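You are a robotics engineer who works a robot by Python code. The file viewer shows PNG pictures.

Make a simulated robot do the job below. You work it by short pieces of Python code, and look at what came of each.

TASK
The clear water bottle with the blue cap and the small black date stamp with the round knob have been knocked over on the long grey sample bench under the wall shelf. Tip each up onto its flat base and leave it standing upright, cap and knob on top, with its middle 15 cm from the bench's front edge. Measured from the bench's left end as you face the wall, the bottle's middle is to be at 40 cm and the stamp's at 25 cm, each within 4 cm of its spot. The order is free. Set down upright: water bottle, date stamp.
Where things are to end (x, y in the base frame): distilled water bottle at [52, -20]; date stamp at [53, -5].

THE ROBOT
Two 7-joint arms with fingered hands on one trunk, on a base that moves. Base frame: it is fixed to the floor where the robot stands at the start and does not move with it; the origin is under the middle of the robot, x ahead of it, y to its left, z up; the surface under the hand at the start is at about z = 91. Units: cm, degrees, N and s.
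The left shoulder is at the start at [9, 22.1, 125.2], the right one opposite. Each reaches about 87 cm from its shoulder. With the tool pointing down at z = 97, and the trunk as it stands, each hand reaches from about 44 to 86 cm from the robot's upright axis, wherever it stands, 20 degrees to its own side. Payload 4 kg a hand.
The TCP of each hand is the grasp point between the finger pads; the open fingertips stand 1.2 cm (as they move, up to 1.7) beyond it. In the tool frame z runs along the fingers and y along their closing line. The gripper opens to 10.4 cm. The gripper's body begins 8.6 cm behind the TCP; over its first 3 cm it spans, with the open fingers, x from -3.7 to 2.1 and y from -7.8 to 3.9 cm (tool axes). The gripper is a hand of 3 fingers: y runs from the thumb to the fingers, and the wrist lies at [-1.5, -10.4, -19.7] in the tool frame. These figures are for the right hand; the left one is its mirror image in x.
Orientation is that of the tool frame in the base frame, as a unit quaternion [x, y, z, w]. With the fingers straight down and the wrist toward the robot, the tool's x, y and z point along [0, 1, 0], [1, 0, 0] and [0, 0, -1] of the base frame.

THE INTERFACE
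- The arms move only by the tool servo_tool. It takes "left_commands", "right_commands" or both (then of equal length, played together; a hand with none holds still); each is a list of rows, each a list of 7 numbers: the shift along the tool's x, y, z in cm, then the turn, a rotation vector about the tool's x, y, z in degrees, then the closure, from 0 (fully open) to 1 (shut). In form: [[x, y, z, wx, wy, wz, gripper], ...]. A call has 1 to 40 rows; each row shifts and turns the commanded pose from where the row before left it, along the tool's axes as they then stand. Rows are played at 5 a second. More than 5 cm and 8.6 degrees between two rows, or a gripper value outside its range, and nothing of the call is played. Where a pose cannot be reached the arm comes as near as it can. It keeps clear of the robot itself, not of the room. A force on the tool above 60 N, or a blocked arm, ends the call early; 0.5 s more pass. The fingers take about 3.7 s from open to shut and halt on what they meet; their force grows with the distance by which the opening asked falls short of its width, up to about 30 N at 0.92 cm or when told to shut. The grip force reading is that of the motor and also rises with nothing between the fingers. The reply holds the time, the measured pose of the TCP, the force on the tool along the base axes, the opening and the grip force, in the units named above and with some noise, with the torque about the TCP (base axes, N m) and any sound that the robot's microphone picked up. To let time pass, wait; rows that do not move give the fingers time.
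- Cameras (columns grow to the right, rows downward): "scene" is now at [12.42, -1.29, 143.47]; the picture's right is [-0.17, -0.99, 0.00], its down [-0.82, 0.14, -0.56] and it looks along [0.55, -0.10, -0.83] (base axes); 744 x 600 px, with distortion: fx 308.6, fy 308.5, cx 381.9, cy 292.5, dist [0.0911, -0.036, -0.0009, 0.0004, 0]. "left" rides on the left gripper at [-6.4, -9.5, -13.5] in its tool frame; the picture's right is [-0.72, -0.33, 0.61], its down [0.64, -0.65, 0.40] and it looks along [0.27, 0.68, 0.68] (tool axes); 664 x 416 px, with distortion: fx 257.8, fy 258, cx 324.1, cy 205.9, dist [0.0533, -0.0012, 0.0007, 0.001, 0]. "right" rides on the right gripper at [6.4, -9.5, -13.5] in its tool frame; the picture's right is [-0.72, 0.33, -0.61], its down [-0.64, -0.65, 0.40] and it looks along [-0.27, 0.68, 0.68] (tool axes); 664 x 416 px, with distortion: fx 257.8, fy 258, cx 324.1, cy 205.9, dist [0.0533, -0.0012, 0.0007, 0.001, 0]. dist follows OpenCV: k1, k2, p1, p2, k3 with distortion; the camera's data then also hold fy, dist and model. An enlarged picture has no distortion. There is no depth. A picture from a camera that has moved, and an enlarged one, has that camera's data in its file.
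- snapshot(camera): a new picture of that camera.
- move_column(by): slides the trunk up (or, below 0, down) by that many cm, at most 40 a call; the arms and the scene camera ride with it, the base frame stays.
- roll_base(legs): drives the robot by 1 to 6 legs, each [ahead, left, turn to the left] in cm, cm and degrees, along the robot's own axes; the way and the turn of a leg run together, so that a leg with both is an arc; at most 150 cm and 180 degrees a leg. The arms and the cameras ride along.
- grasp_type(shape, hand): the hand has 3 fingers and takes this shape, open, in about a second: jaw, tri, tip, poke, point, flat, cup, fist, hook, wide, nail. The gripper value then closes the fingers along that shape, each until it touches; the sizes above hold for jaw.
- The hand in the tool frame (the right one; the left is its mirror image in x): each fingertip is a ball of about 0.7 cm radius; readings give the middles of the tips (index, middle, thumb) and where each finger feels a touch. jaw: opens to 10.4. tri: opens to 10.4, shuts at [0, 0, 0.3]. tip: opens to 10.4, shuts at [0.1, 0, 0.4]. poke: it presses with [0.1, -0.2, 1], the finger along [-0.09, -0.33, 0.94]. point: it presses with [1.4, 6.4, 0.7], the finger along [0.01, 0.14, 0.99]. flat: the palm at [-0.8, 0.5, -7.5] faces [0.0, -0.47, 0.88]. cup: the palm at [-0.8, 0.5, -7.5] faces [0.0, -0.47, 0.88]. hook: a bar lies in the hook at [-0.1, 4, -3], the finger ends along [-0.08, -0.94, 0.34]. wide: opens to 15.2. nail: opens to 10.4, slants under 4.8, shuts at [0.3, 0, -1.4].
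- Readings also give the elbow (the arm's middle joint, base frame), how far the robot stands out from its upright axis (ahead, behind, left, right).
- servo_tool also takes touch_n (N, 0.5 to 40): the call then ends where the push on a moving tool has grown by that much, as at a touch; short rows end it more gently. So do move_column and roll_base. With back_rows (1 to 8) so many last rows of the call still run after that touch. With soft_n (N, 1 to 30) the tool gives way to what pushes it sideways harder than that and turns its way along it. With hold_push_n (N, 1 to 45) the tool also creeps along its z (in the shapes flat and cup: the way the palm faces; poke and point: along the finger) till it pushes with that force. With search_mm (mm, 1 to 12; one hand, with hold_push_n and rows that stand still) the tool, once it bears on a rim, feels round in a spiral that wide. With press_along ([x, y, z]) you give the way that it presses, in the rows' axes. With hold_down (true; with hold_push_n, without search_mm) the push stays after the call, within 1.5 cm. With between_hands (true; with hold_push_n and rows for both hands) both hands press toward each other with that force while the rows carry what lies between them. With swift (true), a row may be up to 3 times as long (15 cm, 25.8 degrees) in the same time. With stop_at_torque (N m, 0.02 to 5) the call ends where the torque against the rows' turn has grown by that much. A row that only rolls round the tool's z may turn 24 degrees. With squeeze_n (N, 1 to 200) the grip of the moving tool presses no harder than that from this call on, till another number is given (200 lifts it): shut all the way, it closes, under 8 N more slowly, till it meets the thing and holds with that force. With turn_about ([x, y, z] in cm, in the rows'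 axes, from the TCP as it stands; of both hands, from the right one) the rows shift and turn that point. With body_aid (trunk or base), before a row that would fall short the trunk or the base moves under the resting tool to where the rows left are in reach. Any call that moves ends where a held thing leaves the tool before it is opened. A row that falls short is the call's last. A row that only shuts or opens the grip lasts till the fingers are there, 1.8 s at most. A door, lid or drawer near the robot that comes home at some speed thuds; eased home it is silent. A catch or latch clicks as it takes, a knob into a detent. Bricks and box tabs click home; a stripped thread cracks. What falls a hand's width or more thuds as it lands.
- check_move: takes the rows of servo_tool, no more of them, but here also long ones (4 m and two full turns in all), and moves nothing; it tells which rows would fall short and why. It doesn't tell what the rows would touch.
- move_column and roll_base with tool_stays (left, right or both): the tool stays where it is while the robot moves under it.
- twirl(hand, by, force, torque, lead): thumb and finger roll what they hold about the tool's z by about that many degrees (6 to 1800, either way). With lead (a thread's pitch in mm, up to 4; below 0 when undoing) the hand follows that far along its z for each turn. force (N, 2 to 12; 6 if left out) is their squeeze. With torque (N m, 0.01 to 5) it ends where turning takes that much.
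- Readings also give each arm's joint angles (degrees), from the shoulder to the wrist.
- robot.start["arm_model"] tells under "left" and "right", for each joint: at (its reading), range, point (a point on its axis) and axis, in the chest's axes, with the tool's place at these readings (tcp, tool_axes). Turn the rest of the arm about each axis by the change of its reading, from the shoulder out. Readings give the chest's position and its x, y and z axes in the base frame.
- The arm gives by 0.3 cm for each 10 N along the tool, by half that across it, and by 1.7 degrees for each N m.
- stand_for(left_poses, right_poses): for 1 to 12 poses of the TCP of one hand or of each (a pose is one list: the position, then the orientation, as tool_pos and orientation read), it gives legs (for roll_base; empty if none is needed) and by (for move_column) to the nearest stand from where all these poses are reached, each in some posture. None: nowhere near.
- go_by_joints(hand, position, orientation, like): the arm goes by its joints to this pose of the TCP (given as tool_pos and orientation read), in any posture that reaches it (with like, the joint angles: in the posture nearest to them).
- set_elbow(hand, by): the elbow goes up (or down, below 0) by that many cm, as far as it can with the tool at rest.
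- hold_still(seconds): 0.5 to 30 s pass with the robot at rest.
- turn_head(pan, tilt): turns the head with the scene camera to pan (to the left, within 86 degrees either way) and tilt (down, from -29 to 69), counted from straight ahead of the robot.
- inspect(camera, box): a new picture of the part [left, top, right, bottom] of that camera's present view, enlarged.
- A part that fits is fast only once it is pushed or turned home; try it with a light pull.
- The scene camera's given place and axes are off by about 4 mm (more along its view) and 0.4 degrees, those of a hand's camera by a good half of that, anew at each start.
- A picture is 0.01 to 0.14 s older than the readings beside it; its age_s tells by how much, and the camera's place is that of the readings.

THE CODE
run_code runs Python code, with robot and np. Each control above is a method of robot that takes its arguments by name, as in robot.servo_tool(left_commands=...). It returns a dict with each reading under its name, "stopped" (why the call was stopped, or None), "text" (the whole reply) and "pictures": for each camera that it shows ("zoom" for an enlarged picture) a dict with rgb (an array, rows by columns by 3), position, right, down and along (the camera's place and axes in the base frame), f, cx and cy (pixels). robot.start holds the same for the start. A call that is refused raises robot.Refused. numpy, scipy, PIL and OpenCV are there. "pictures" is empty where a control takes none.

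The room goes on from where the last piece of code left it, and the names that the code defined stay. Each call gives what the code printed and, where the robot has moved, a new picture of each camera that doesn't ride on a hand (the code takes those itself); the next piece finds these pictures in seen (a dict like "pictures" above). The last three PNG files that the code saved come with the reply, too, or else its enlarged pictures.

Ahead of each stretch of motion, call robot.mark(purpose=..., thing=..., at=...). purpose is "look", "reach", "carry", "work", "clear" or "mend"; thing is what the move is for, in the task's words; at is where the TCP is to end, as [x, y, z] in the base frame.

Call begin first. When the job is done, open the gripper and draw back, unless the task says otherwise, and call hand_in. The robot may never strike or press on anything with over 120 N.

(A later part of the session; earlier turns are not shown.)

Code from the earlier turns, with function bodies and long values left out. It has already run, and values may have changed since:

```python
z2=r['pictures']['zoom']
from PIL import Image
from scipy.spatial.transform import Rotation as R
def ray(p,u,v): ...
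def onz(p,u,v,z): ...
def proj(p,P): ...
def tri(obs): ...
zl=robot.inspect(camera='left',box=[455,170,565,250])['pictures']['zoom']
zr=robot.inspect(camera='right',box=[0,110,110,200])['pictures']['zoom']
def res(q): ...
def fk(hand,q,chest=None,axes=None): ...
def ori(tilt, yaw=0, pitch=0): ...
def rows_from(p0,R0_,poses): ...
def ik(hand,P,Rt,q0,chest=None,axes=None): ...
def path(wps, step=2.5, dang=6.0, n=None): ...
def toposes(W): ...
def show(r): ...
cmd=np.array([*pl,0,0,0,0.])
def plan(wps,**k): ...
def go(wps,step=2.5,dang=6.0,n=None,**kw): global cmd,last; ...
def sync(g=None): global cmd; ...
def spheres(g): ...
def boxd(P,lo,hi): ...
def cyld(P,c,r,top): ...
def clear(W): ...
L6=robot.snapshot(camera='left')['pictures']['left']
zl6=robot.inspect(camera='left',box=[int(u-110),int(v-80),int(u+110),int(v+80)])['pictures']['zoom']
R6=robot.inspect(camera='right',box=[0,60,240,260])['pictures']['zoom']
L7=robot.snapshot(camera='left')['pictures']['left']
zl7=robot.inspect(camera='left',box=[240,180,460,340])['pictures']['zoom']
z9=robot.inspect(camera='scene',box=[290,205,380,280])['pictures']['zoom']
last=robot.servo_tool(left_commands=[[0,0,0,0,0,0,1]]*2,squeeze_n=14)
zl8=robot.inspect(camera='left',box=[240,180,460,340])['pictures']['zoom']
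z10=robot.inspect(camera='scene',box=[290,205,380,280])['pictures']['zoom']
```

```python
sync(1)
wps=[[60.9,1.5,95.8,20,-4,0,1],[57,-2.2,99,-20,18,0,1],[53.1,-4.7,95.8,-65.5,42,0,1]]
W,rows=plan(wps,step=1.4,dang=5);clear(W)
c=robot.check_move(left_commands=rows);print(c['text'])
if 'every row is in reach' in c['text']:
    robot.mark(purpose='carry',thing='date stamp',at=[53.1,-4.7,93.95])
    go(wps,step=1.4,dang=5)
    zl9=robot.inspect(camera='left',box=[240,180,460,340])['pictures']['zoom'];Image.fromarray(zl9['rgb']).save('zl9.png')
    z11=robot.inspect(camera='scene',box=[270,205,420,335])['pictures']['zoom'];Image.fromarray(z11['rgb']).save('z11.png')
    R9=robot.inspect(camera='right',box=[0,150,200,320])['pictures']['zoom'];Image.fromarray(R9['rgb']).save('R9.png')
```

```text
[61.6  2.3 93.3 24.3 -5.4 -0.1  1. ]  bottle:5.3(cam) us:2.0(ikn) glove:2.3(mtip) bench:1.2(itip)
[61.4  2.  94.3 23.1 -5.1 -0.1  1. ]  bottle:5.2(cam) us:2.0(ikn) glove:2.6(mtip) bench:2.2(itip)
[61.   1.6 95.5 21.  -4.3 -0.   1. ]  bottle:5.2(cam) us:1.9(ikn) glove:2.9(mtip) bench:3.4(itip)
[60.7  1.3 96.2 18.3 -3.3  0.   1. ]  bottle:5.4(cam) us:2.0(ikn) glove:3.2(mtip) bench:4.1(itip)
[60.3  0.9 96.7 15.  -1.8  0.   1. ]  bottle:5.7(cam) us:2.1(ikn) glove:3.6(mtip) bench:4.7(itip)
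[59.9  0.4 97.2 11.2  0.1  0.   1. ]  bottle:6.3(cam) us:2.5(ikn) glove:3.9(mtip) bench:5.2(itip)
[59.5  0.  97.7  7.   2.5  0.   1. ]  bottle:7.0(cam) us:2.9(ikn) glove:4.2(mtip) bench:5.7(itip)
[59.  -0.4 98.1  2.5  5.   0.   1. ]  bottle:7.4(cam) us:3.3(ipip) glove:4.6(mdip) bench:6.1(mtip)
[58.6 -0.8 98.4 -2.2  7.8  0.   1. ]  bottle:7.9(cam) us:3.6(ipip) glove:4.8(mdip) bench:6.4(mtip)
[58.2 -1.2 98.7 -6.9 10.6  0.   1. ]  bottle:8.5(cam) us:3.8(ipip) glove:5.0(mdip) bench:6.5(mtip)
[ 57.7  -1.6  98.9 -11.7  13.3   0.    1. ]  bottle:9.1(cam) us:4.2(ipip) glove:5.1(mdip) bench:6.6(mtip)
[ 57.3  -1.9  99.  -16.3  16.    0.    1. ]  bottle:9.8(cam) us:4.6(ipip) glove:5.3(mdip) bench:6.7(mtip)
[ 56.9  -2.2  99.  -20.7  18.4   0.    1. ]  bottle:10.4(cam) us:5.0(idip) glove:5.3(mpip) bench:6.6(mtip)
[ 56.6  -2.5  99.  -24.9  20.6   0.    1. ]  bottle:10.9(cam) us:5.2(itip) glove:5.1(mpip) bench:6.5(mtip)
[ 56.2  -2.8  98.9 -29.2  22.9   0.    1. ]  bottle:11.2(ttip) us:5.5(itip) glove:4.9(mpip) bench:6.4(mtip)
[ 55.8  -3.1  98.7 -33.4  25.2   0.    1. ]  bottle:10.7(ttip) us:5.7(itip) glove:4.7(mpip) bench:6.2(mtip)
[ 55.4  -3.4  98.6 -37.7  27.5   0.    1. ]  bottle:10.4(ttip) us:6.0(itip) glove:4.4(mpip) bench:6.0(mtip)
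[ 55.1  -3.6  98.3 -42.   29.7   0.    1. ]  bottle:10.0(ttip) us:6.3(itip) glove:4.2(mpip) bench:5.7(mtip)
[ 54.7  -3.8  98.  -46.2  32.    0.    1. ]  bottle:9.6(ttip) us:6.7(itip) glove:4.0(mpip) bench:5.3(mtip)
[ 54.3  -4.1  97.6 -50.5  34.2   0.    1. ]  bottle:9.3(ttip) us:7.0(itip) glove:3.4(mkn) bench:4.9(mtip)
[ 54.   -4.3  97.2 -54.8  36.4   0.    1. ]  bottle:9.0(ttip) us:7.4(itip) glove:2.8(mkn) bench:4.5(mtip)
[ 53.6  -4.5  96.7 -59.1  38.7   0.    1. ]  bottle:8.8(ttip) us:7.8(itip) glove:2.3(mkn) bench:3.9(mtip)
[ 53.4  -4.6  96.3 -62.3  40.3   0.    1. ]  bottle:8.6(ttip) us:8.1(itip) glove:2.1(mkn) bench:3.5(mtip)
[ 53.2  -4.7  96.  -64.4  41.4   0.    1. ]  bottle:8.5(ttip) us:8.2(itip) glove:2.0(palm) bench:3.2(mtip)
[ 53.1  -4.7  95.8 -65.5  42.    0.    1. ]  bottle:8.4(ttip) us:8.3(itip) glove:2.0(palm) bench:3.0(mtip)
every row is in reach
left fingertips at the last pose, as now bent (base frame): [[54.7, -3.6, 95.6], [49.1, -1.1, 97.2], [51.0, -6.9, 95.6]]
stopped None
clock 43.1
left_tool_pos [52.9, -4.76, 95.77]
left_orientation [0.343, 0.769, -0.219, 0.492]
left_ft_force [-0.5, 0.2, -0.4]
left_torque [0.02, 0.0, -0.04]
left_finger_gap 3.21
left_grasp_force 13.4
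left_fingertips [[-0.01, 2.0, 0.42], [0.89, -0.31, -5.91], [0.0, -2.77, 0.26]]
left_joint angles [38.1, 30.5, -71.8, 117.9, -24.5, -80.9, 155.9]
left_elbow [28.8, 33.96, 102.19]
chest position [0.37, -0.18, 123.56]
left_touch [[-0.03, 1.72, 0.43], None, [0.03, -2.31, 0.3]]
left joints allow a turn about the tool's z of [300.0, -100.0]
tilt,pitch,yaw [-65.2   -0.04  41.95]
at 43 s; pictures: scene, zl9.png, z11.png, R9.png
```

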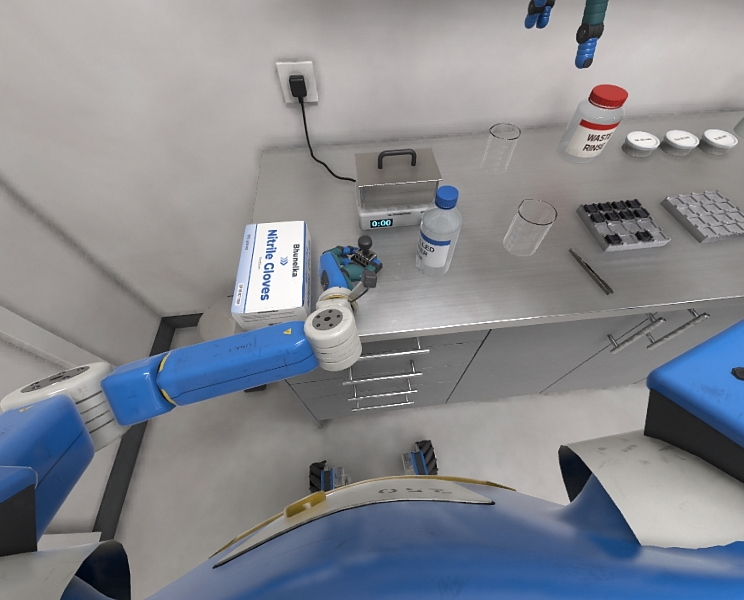

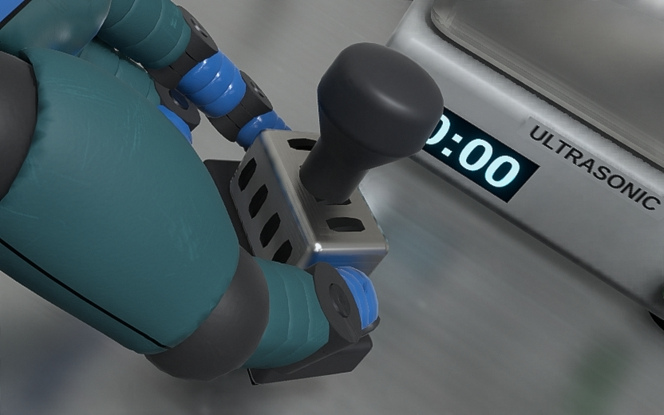

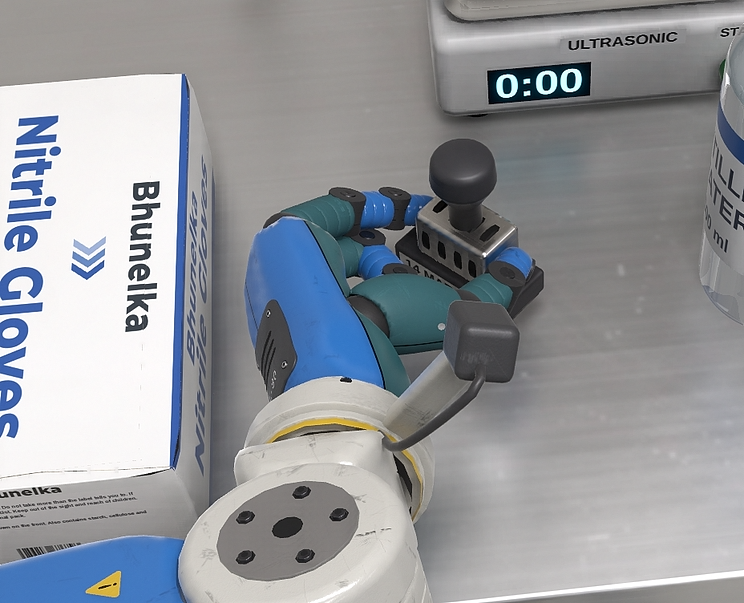

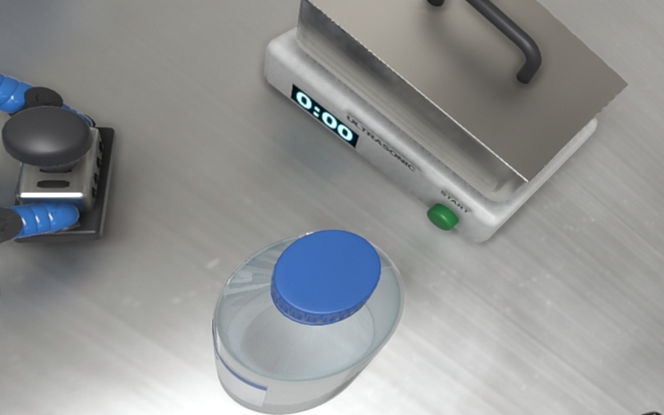

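```python
print('knob',tri([(z11,463,172),(R9,48,136),(zl9,380,102)]))
sync(1)
rows=rows_from(cmd[:3],ori(*cmd[3:6]),[(cmd[:3]+np.array([0,0,-d]),ori(*cmd[3:6]),1) for d in (0.4,0.8,1.15,1.4,1.6,1.75,1.9,2.05,2.2,2.35)])
last=robot.servo_tool(left_commands=rows,touch_n=2.5);show(last)
zl10=robot.inspect(camera='left',box=[240,180,460,340])['pictures']['zoom'];Image.fromarray(zl10['rgb']).save('zl10.png')
z12=robot.inspect(camera='scene',box=[270,205,420,335])['pictures']['zoom'];Image.fromarray(z12['rgb']).save('z12.png')
R10=robot.inspect(camera='right',box=[0,150,200,320])['pictures']['zoom'];Image.fromarray(R10['rgb']).save('R10.png')
```

```text
knob (array([53.09, -5.25, 99.54]), [0.07, 0.03, 0.04])
stopped stopped in row 10 (left hand): the force on the tool changed by as much as was asked; the commanded pose now lies on the row's line, as far along as the tool got
clock 45.6
left_tool_pos [52.83, -4.88, 93.8]
left_orientation [0.343, 0.769, -0.218, 0.493]
left_ft_force [-0.4, -0.4, 1.6]
left_torque [-0.01, 0.0, 0.01]
left_finger_gap 3.21
left_grasp_force 14.0
left_fingertips [[-0.1, 2.1, 0.36], [0.89, -0.31, -5.91], [0.0, -2.77, 0.26]]
left_joint angles [30.8, 27.9, -67.4, 115.3, -29.2, -75.8, 151.7]
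left_elbow [25.24, 33.53, 99.25]
chest position [0.34, -0.19, 123.58]
left_touch [[-0.12, 1.72, 0.38], None, [-0.01, -2.34, 0.31]]
left joints allow a turn about the tool's z of [290.0, -100.0]
stopped in row 10 (left hand) the force on the tool changed by as much as was asked; the commanded pose now lies on the row's line, as far along as the tool got
tilt,pitch,yaw [-65.25  -0.17  42.03]
at 46 s; pictures: scene, zl10.png, z12.png, R10.png
```

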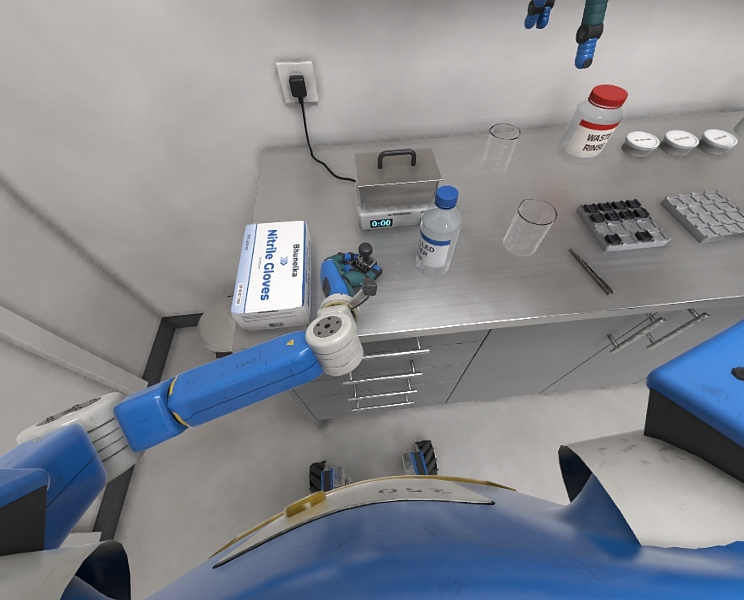

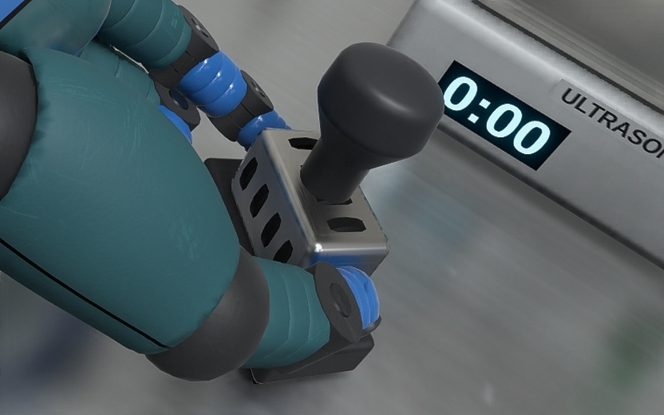

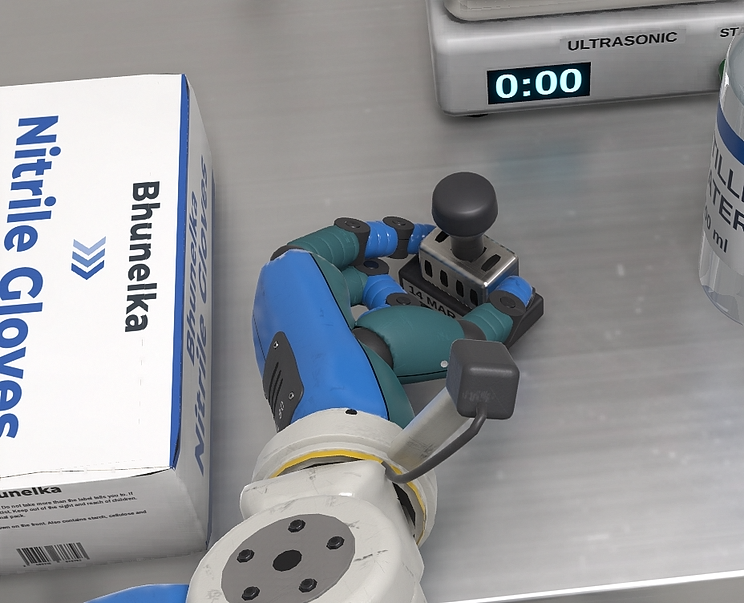

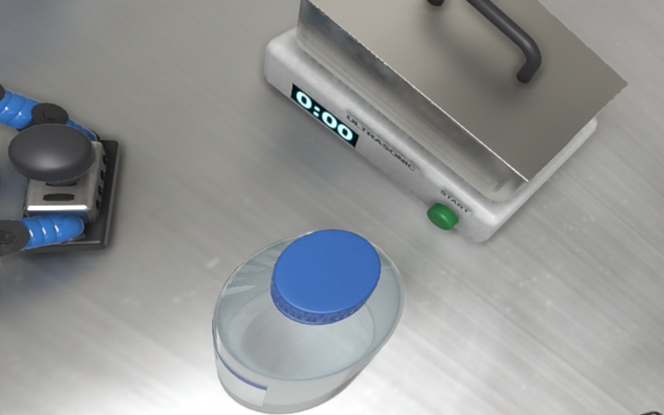

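```python
sync(.25)
wps=[[51.8,-4.1,97,-65,42,0,.2],[49.3,-2,104,-60,39,0,0],[47,2,112,-50,32,0,0]]
W,rows=plan(wps,step=2);clear(W)
c=robot.check_move(left_commands=rows);print(c['text'])
if 'every row is in reach' in c['text']:
    robot.mark(purpose='clear',thing='date stamp',at=[47,2,112])
    last=robot.servo_tool(left_commands=[[0,0,0,0,0,0,.25]]);show(last)
    if last['stopped'] is None and last['left_finger_gap']>6.5 and last['left_grasp_force']<2:
        go(wps,step=2)
R11=robot.inspect(camera='right',box=[0,150,200,320])['pictures']['zoom'];Image.fromarray(R11['rgb']).save('R11.png')
L11=robot.snapshot(camera='left')['pictures']['left'];Image.fromarray(L11['rgb']).save('L11.png')
z13=robot.inspect(camera='scene',box=[320,170,490,310])['pictures']['zoom'];Image.fromarray(z13['rgb']).save('z13.png')
```

```text
[ 52.7  -4.8  94.4 -65.2  42.   -0.1   0.2]  bottle:7.3(ttip) us:7.8(itip) glove:1.9(palm) bench:1.6(mtip)
[ 52.3  -4.5  95.5 -65.2  42.   -0.1   0.2]  bottle:7.6(ttip) us:8.2(itip) glove:1.7(palm) bench:2.7(mtip)
[ 51.8  -4.1  97.1 -65.   42.    0.    0.2]  bottle:8.1(ttip) us:8.8(itip) glove:1.8(mkn) bench:4.3(mtip)
[ 51.2  -3.6  98.7 -64.4  41.7   0.    0.2]  bottle:8.6(ttip) us:9.4(itip) glove:2.3(mpip) bench:6.0(mtip)
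[ 50.6  -3.2 100.3 -63.3  41.1   0.    0.1]  bottle:9.2(ttip) us:10.0(itip) glove:2.9(mpip) bench:7.6(mtip)
[ 50.   -2.7 101.9 -61.9  40.2   0.    0. ]  bottle:9.9(ttip) us:10.5(itip) glove:4.1(mpip) bench:9.2(mtip)
[ 49.5  -2.2 103.5 -60.4  39.3   0.    0. ]  bottle:10.7(ttip) us:11.2(itip) glove:5.3(mdip) bench:10.8(mtip)
[ 49.   -1.6 105.1 -58.9  38.3   0.    0. ]  bottle:11.5(ttip) us:11.9(itip) glove:6.5(mdip) bench:12.4(mtip)
[ 48.5  -0.9 106.7 -57.3  37.2   0.    0. ]  bottle:12.5(ttip) us:12.9(itip) glove:7.8(mtip) bench:13.9(mtip)
[ 48.   -0.1 108.2 -55.4  35.9   0.    0. ]  bottle:13.7(ttip) us:13.9(itip) glove:9.0(mtip) bench:15.5(mtip)
[ 47.6   0.7 109.7 -53.4  34.4   0.    0. ]  bottle:15.1(ttip) us:15.1(itip) glove:10.4(mtip) bench:17.0(mtip)
[ 47.3   1.3 110.9 -51.7  33.2   0.    0. ]  bottle:16.2(ttip) us:16.1(itip) glove:11.4(mtip) bench:18.2(mtip)
[ 47.1   1.8 111.6 -50.6  32.4   0.    0. ]  bottle:17.0(ttip) us:16.7(itip) glove:12.2(mtip) bench:18.9(mtip)
[ 47.   2. 112. -50.  32.   0.   0.]  bottle:17.4(ttip) us:17.0(itip) glove:12.5(mtip) bench:19.3(mtip)
left hand would fall short: row 13, 14 (row 13: the arm would meet the robot's body; short by 0.6 cm and 1.0 degrees; the last pose is in reach with the trunk moved by 5.0 cm; with body_aid the robot looks for a place from which the rows are in reach)
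left fingertips at the last pose, as now bent (base frame): [[49.1, 2.9, 111.8], [44.1, 6.3, 115.1], [44.8, 0.5, 111.8]]
at 46 s; pictures: scene, R11.png, L11.png, z13.png
```

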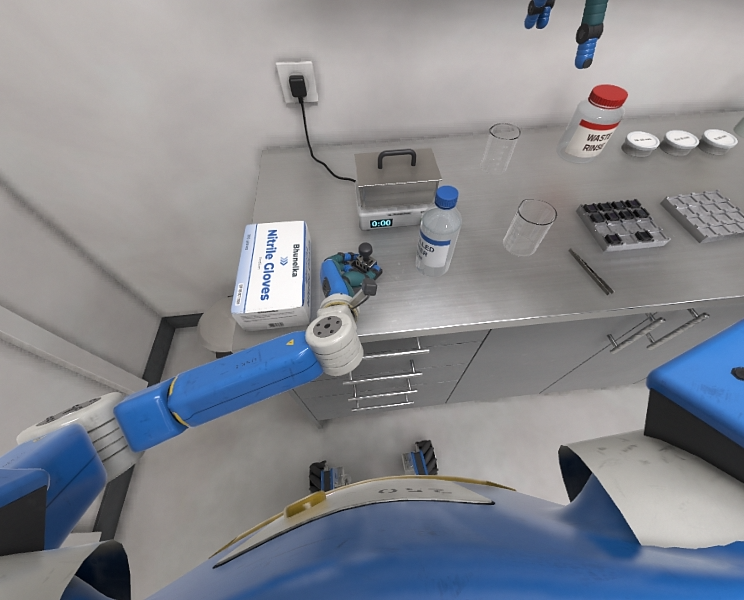

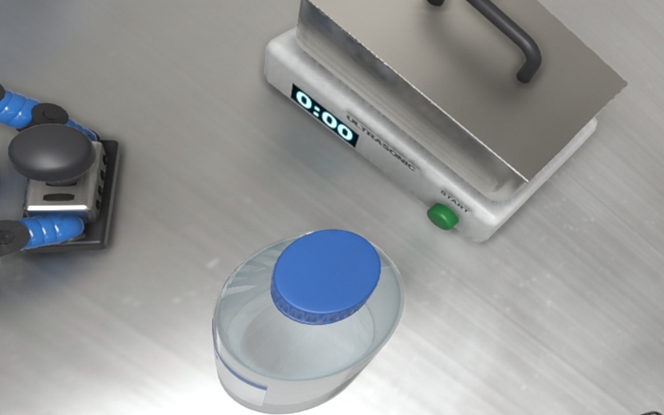

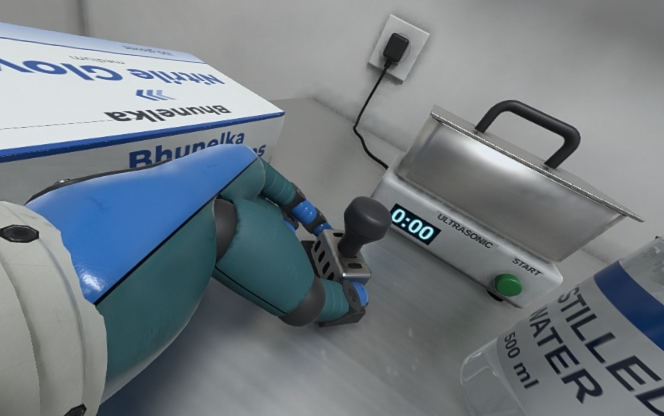

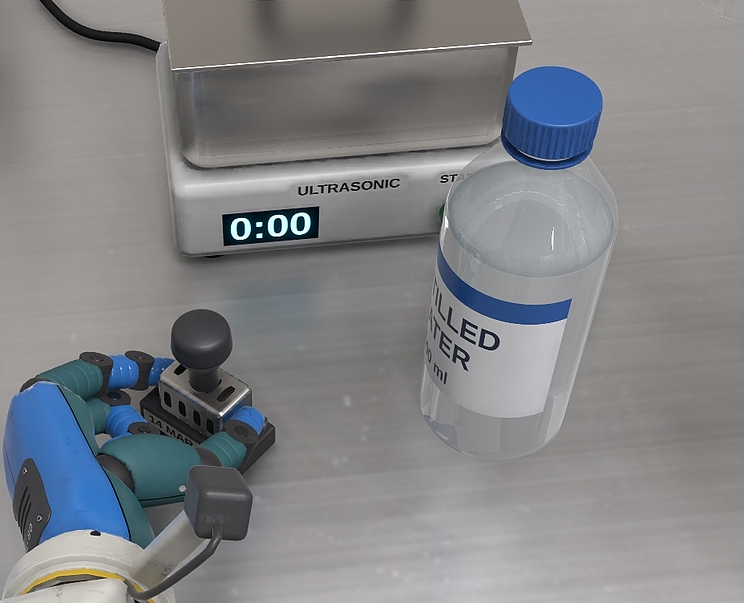

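```python
sync(.25)
wps=[[51.9,-4.2,97,-65,42,0,.2],[50.8,-2,104,-58,37,0,0],[51,5,113,-38,20,0,0]]
W,rows=plan(wps,step=2);clear(W)
c=robot.check_move(left_commands=rows);print(c['text'])
if 'every row is in reach' in c['text']:
    robot.mark(purpose='clear',thing='date stamp',at=[51,5,113])
    last=robot.servo_tool(left_commands=[[0,0,0,0,0,0,.25]]);show(last)
    if last['stopped'] is None and last['left_finger_gap']>6.5 and last['left_grasp_force']<2:
        go(wps,step=2)
R11=robot.inspect(camera='right',box=[0,150,200,320])['pictures']['zoom'];Image.fromarray(R11['rgb']).save('R11.png')
L11=robot.snapshot(camera='left')['pictures']['left'];Image.fromarray(L11['rgb']).save('L11.png')
z13=robot.inspect(camera='scene',box=[320,170,490,310])['pictures']['zoom'];Image.fromarray(z13['rgb']).save('z13.png')
```

```text
[ 52.6  -4.8  94.4 -65.2  42.   -0.1   0.2]  bottle:7.3(ttip) us:7.8(itip) glove:1.9(palm) bench:1.6(mtip)
[ 52.3  -4.6  95.5 -65.2  42.   -0.1   0.2]  bottle:7.6(ttip) us:8.2(itip) glove:1.8(palm) bench:2.7(mtip)
[ 51.9  -4.2  97.1 -65.   42.    0.    0.2]  bottle:8.0(ttip) us:8.7(itip) glove:1.9(mkn) bench:4.4(mtip)
[ 51.5  -3.7  98.9 -64.1  41.5   0.    0.1]  bottle:8.4(ttip) us:9.0(itip) glove:2.5(mpip) bench:6.1(mtip)
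[ 51.2  -3.2 100.6 -62.5  40.3   0.    0.1]  bottle:9.0(ttip) us:9.4(itip) glove:3.2(mpip) bench:7.8(mtip)
[ 50.9  -2.7 102.3 -60.4  38.8   0.    0. ]  bottle:9.7(ttip) us:9.7(itip) glove:4.5(mpip) bench:9.5(mtip)
[ 50.8  -2.1 103.9 -58.2  37.1   0.    0. ]  bottle:10.4(ttip) us:9.9(itip) glove:5.6(mdip) bench:11.1(mtip)
[ 50.8  -1.3 105.4 -55.9  35.4   0.    0. ]  bottle:11.3(ttip) us:10.4(itip) glove:6.9(mdip) bench:12.7(mtip)
[ 50.8  -0.4 106.9 -53.3  33.3   0.    0. ]  bottle:12.4(ttip) us:11.1(itip) glove:7.9(mtip) bench:14.2(mtip)
[ 50.8   0.6 108.3 -50.4  30.8   0.    0. ]  bottle:13.8(ttip) us:12.0(itip) glove:9.1(mtip) bench:15.6(mtip)
[ 50.8   1.7 109.7 -47.2  28.1   0.    0. ]  bottle:15.4(ttip) us:13.0(itip) glove:10.3(mtip) bench:17.0(mtip)
[ 50.9   3.  111.1 -43.7  25.    0.    0. ]  bottle:17.2(ttip) us:14.2(itip) glove:11.6(mtip) bench:18.4(mtip)
[ 50.9   4.  112.1 -40.9  22.6   0.    0. ]  bottle:18.6(ttip) us:15.2(itip) glove:12.6(mtip) bench:19.4(mtip)
[ 51.    4.6 112.7 -39.   20.9   0.    0. ]  bottle:19.6(ttip) us:15.8(itip) glove:13.3(mtip) bench:20.1(mtip)
[ 51.   5. 113. -38.  20.   0.   0.]  bottle:20.1(ttip) us:16.2(itip) glove:13.6(mtip) bench:20.4(mtip)
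every row is in reach
left fingertips at the last pose, as now bent (base frame): [[53.2, 5.6, 112.7], [49.3, 9.2, 117.0], [48.5, 4.0, 112.7]]
stopped None
clock 46.8
left_tool_pos [53.01, -4.81, 93.82]
left_orientation [0.343, 0.769, -0.219, 0.492]
left_ft_force [-0.2, -0.5, 0.2]
left_torque [0.02, -0.02, -0.02]
left_finger_gap 7.82
left_grasp_force 0.0
left_fingertips [[-0.06, 4.63, 0.38], [0.9, -0.42, -4.84], [0.05, -4.78, 0.35]]
left_joint angles [30.8, 27.8, -67.3, 115.1, -29.0, -75.7, 151.6]
left_elbow [25.24, 33.53, 99.25]
chest position [0.37, -0.18, 123.58]
left_mean force [0.06, -0.28, 0.64]
right_mean force [-0.15, -0.21, 0.26]
left joints allow a turn about the tool's z of [290.0, -100.0]
tilt,pitch,yaw [-65.2   -0.04  41.95]
stopped None
clock 50.6
left_tool_pos [51.09, 5.08, 113.01]
left_orientation [0.541, 0.775, -0.187, 0.268]
left_ft_force [-0.1, 0.5, 0.7]
left_torque [-0.03, 0.0, 0.01]
left_finger_gap 10.19
left_grasp_force 0.0
left_fingertips [[0.01, 5.79, 0.24], [0.9, -0.42, -4.84], [-0.02, -5.99, 0.21]]
left_joint angles [50.7, 52.9, -36.5, 137.0, 41.6, -87.8, 109.9]
left_elbow [31.02, 43.41, 114.94]
chest position [0.23, 0.02, 123.84]
left joints allow a turn about the tool's z of [70.0, -70.0]
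tilt,pitch,yaw [-38.15  -0.01  20.17]
at 51 s; pictures: scene, R11.png, L11.png, z13.png
```

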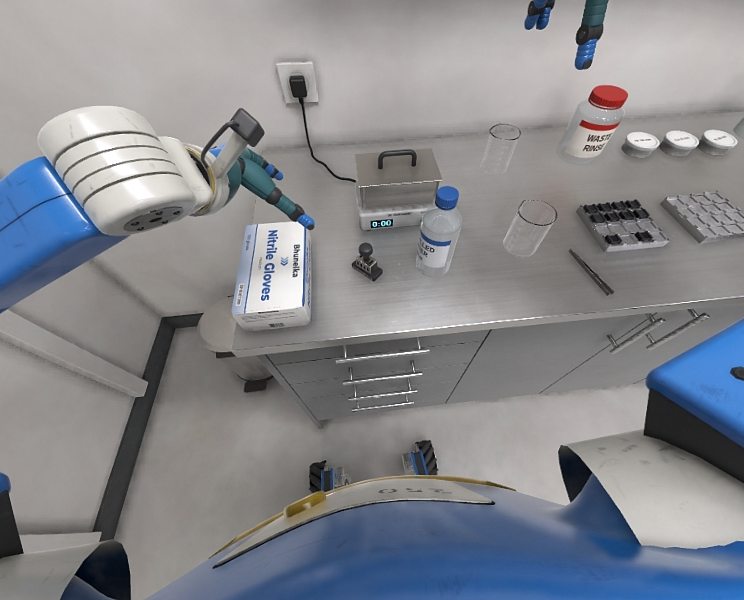

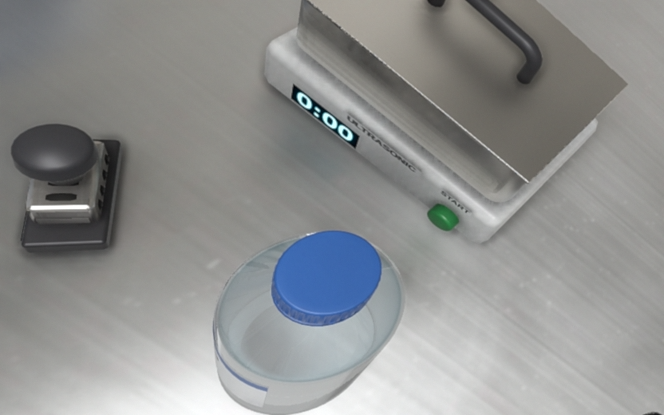

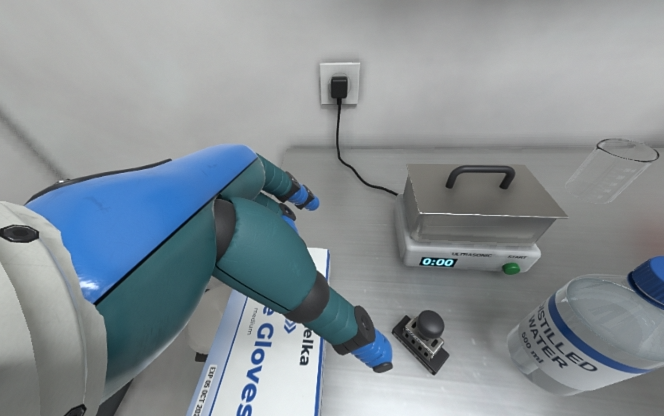

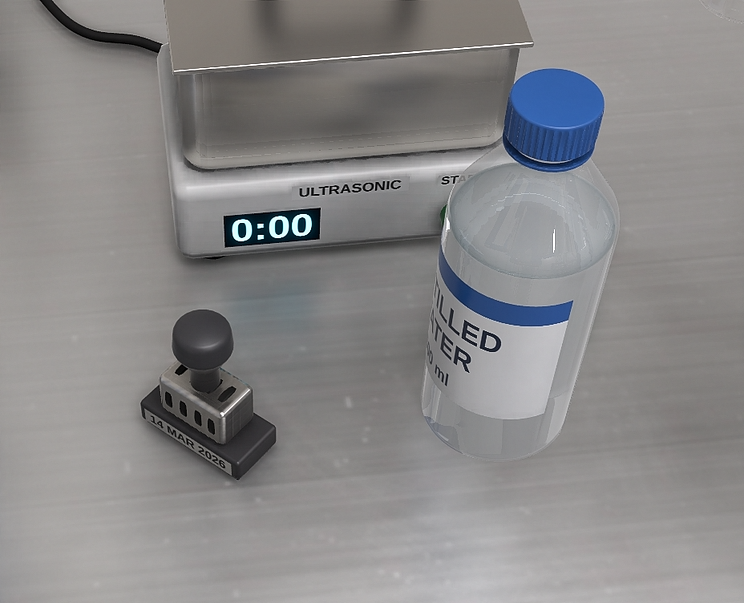

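```python
c0=np.array([39.39,21.22]);e=np.array([35.81,-47.43])-c0;e/=np.linalg.norm(e);nrm=np.array([-e[1],e[0]])
for n,obs in dict(bottle=[(z13,557,96),(R11,327,272)],stamp=[(z13,203,339),(R11,55,152),(L11,430,324)]).items():
    X,er=tri(obs);print(n,X,er,'from left end',round((X[:2]-c0)@e,1),'from front',round((X[:2]-c0)@nrm,1))
```

```text
bottle [ 52.04 -19.24 109.99] [0.05, 0.05] from left end 39.7 from front 14.7
stamp [53.08 -5.23 97.74] [0.06, 0.05, 0.01] from left end 25.7 from front 15.0
at 51 s; pictures: none, as the robot has not moved
```

Request:
hand_in()

```text
Handed in.
```

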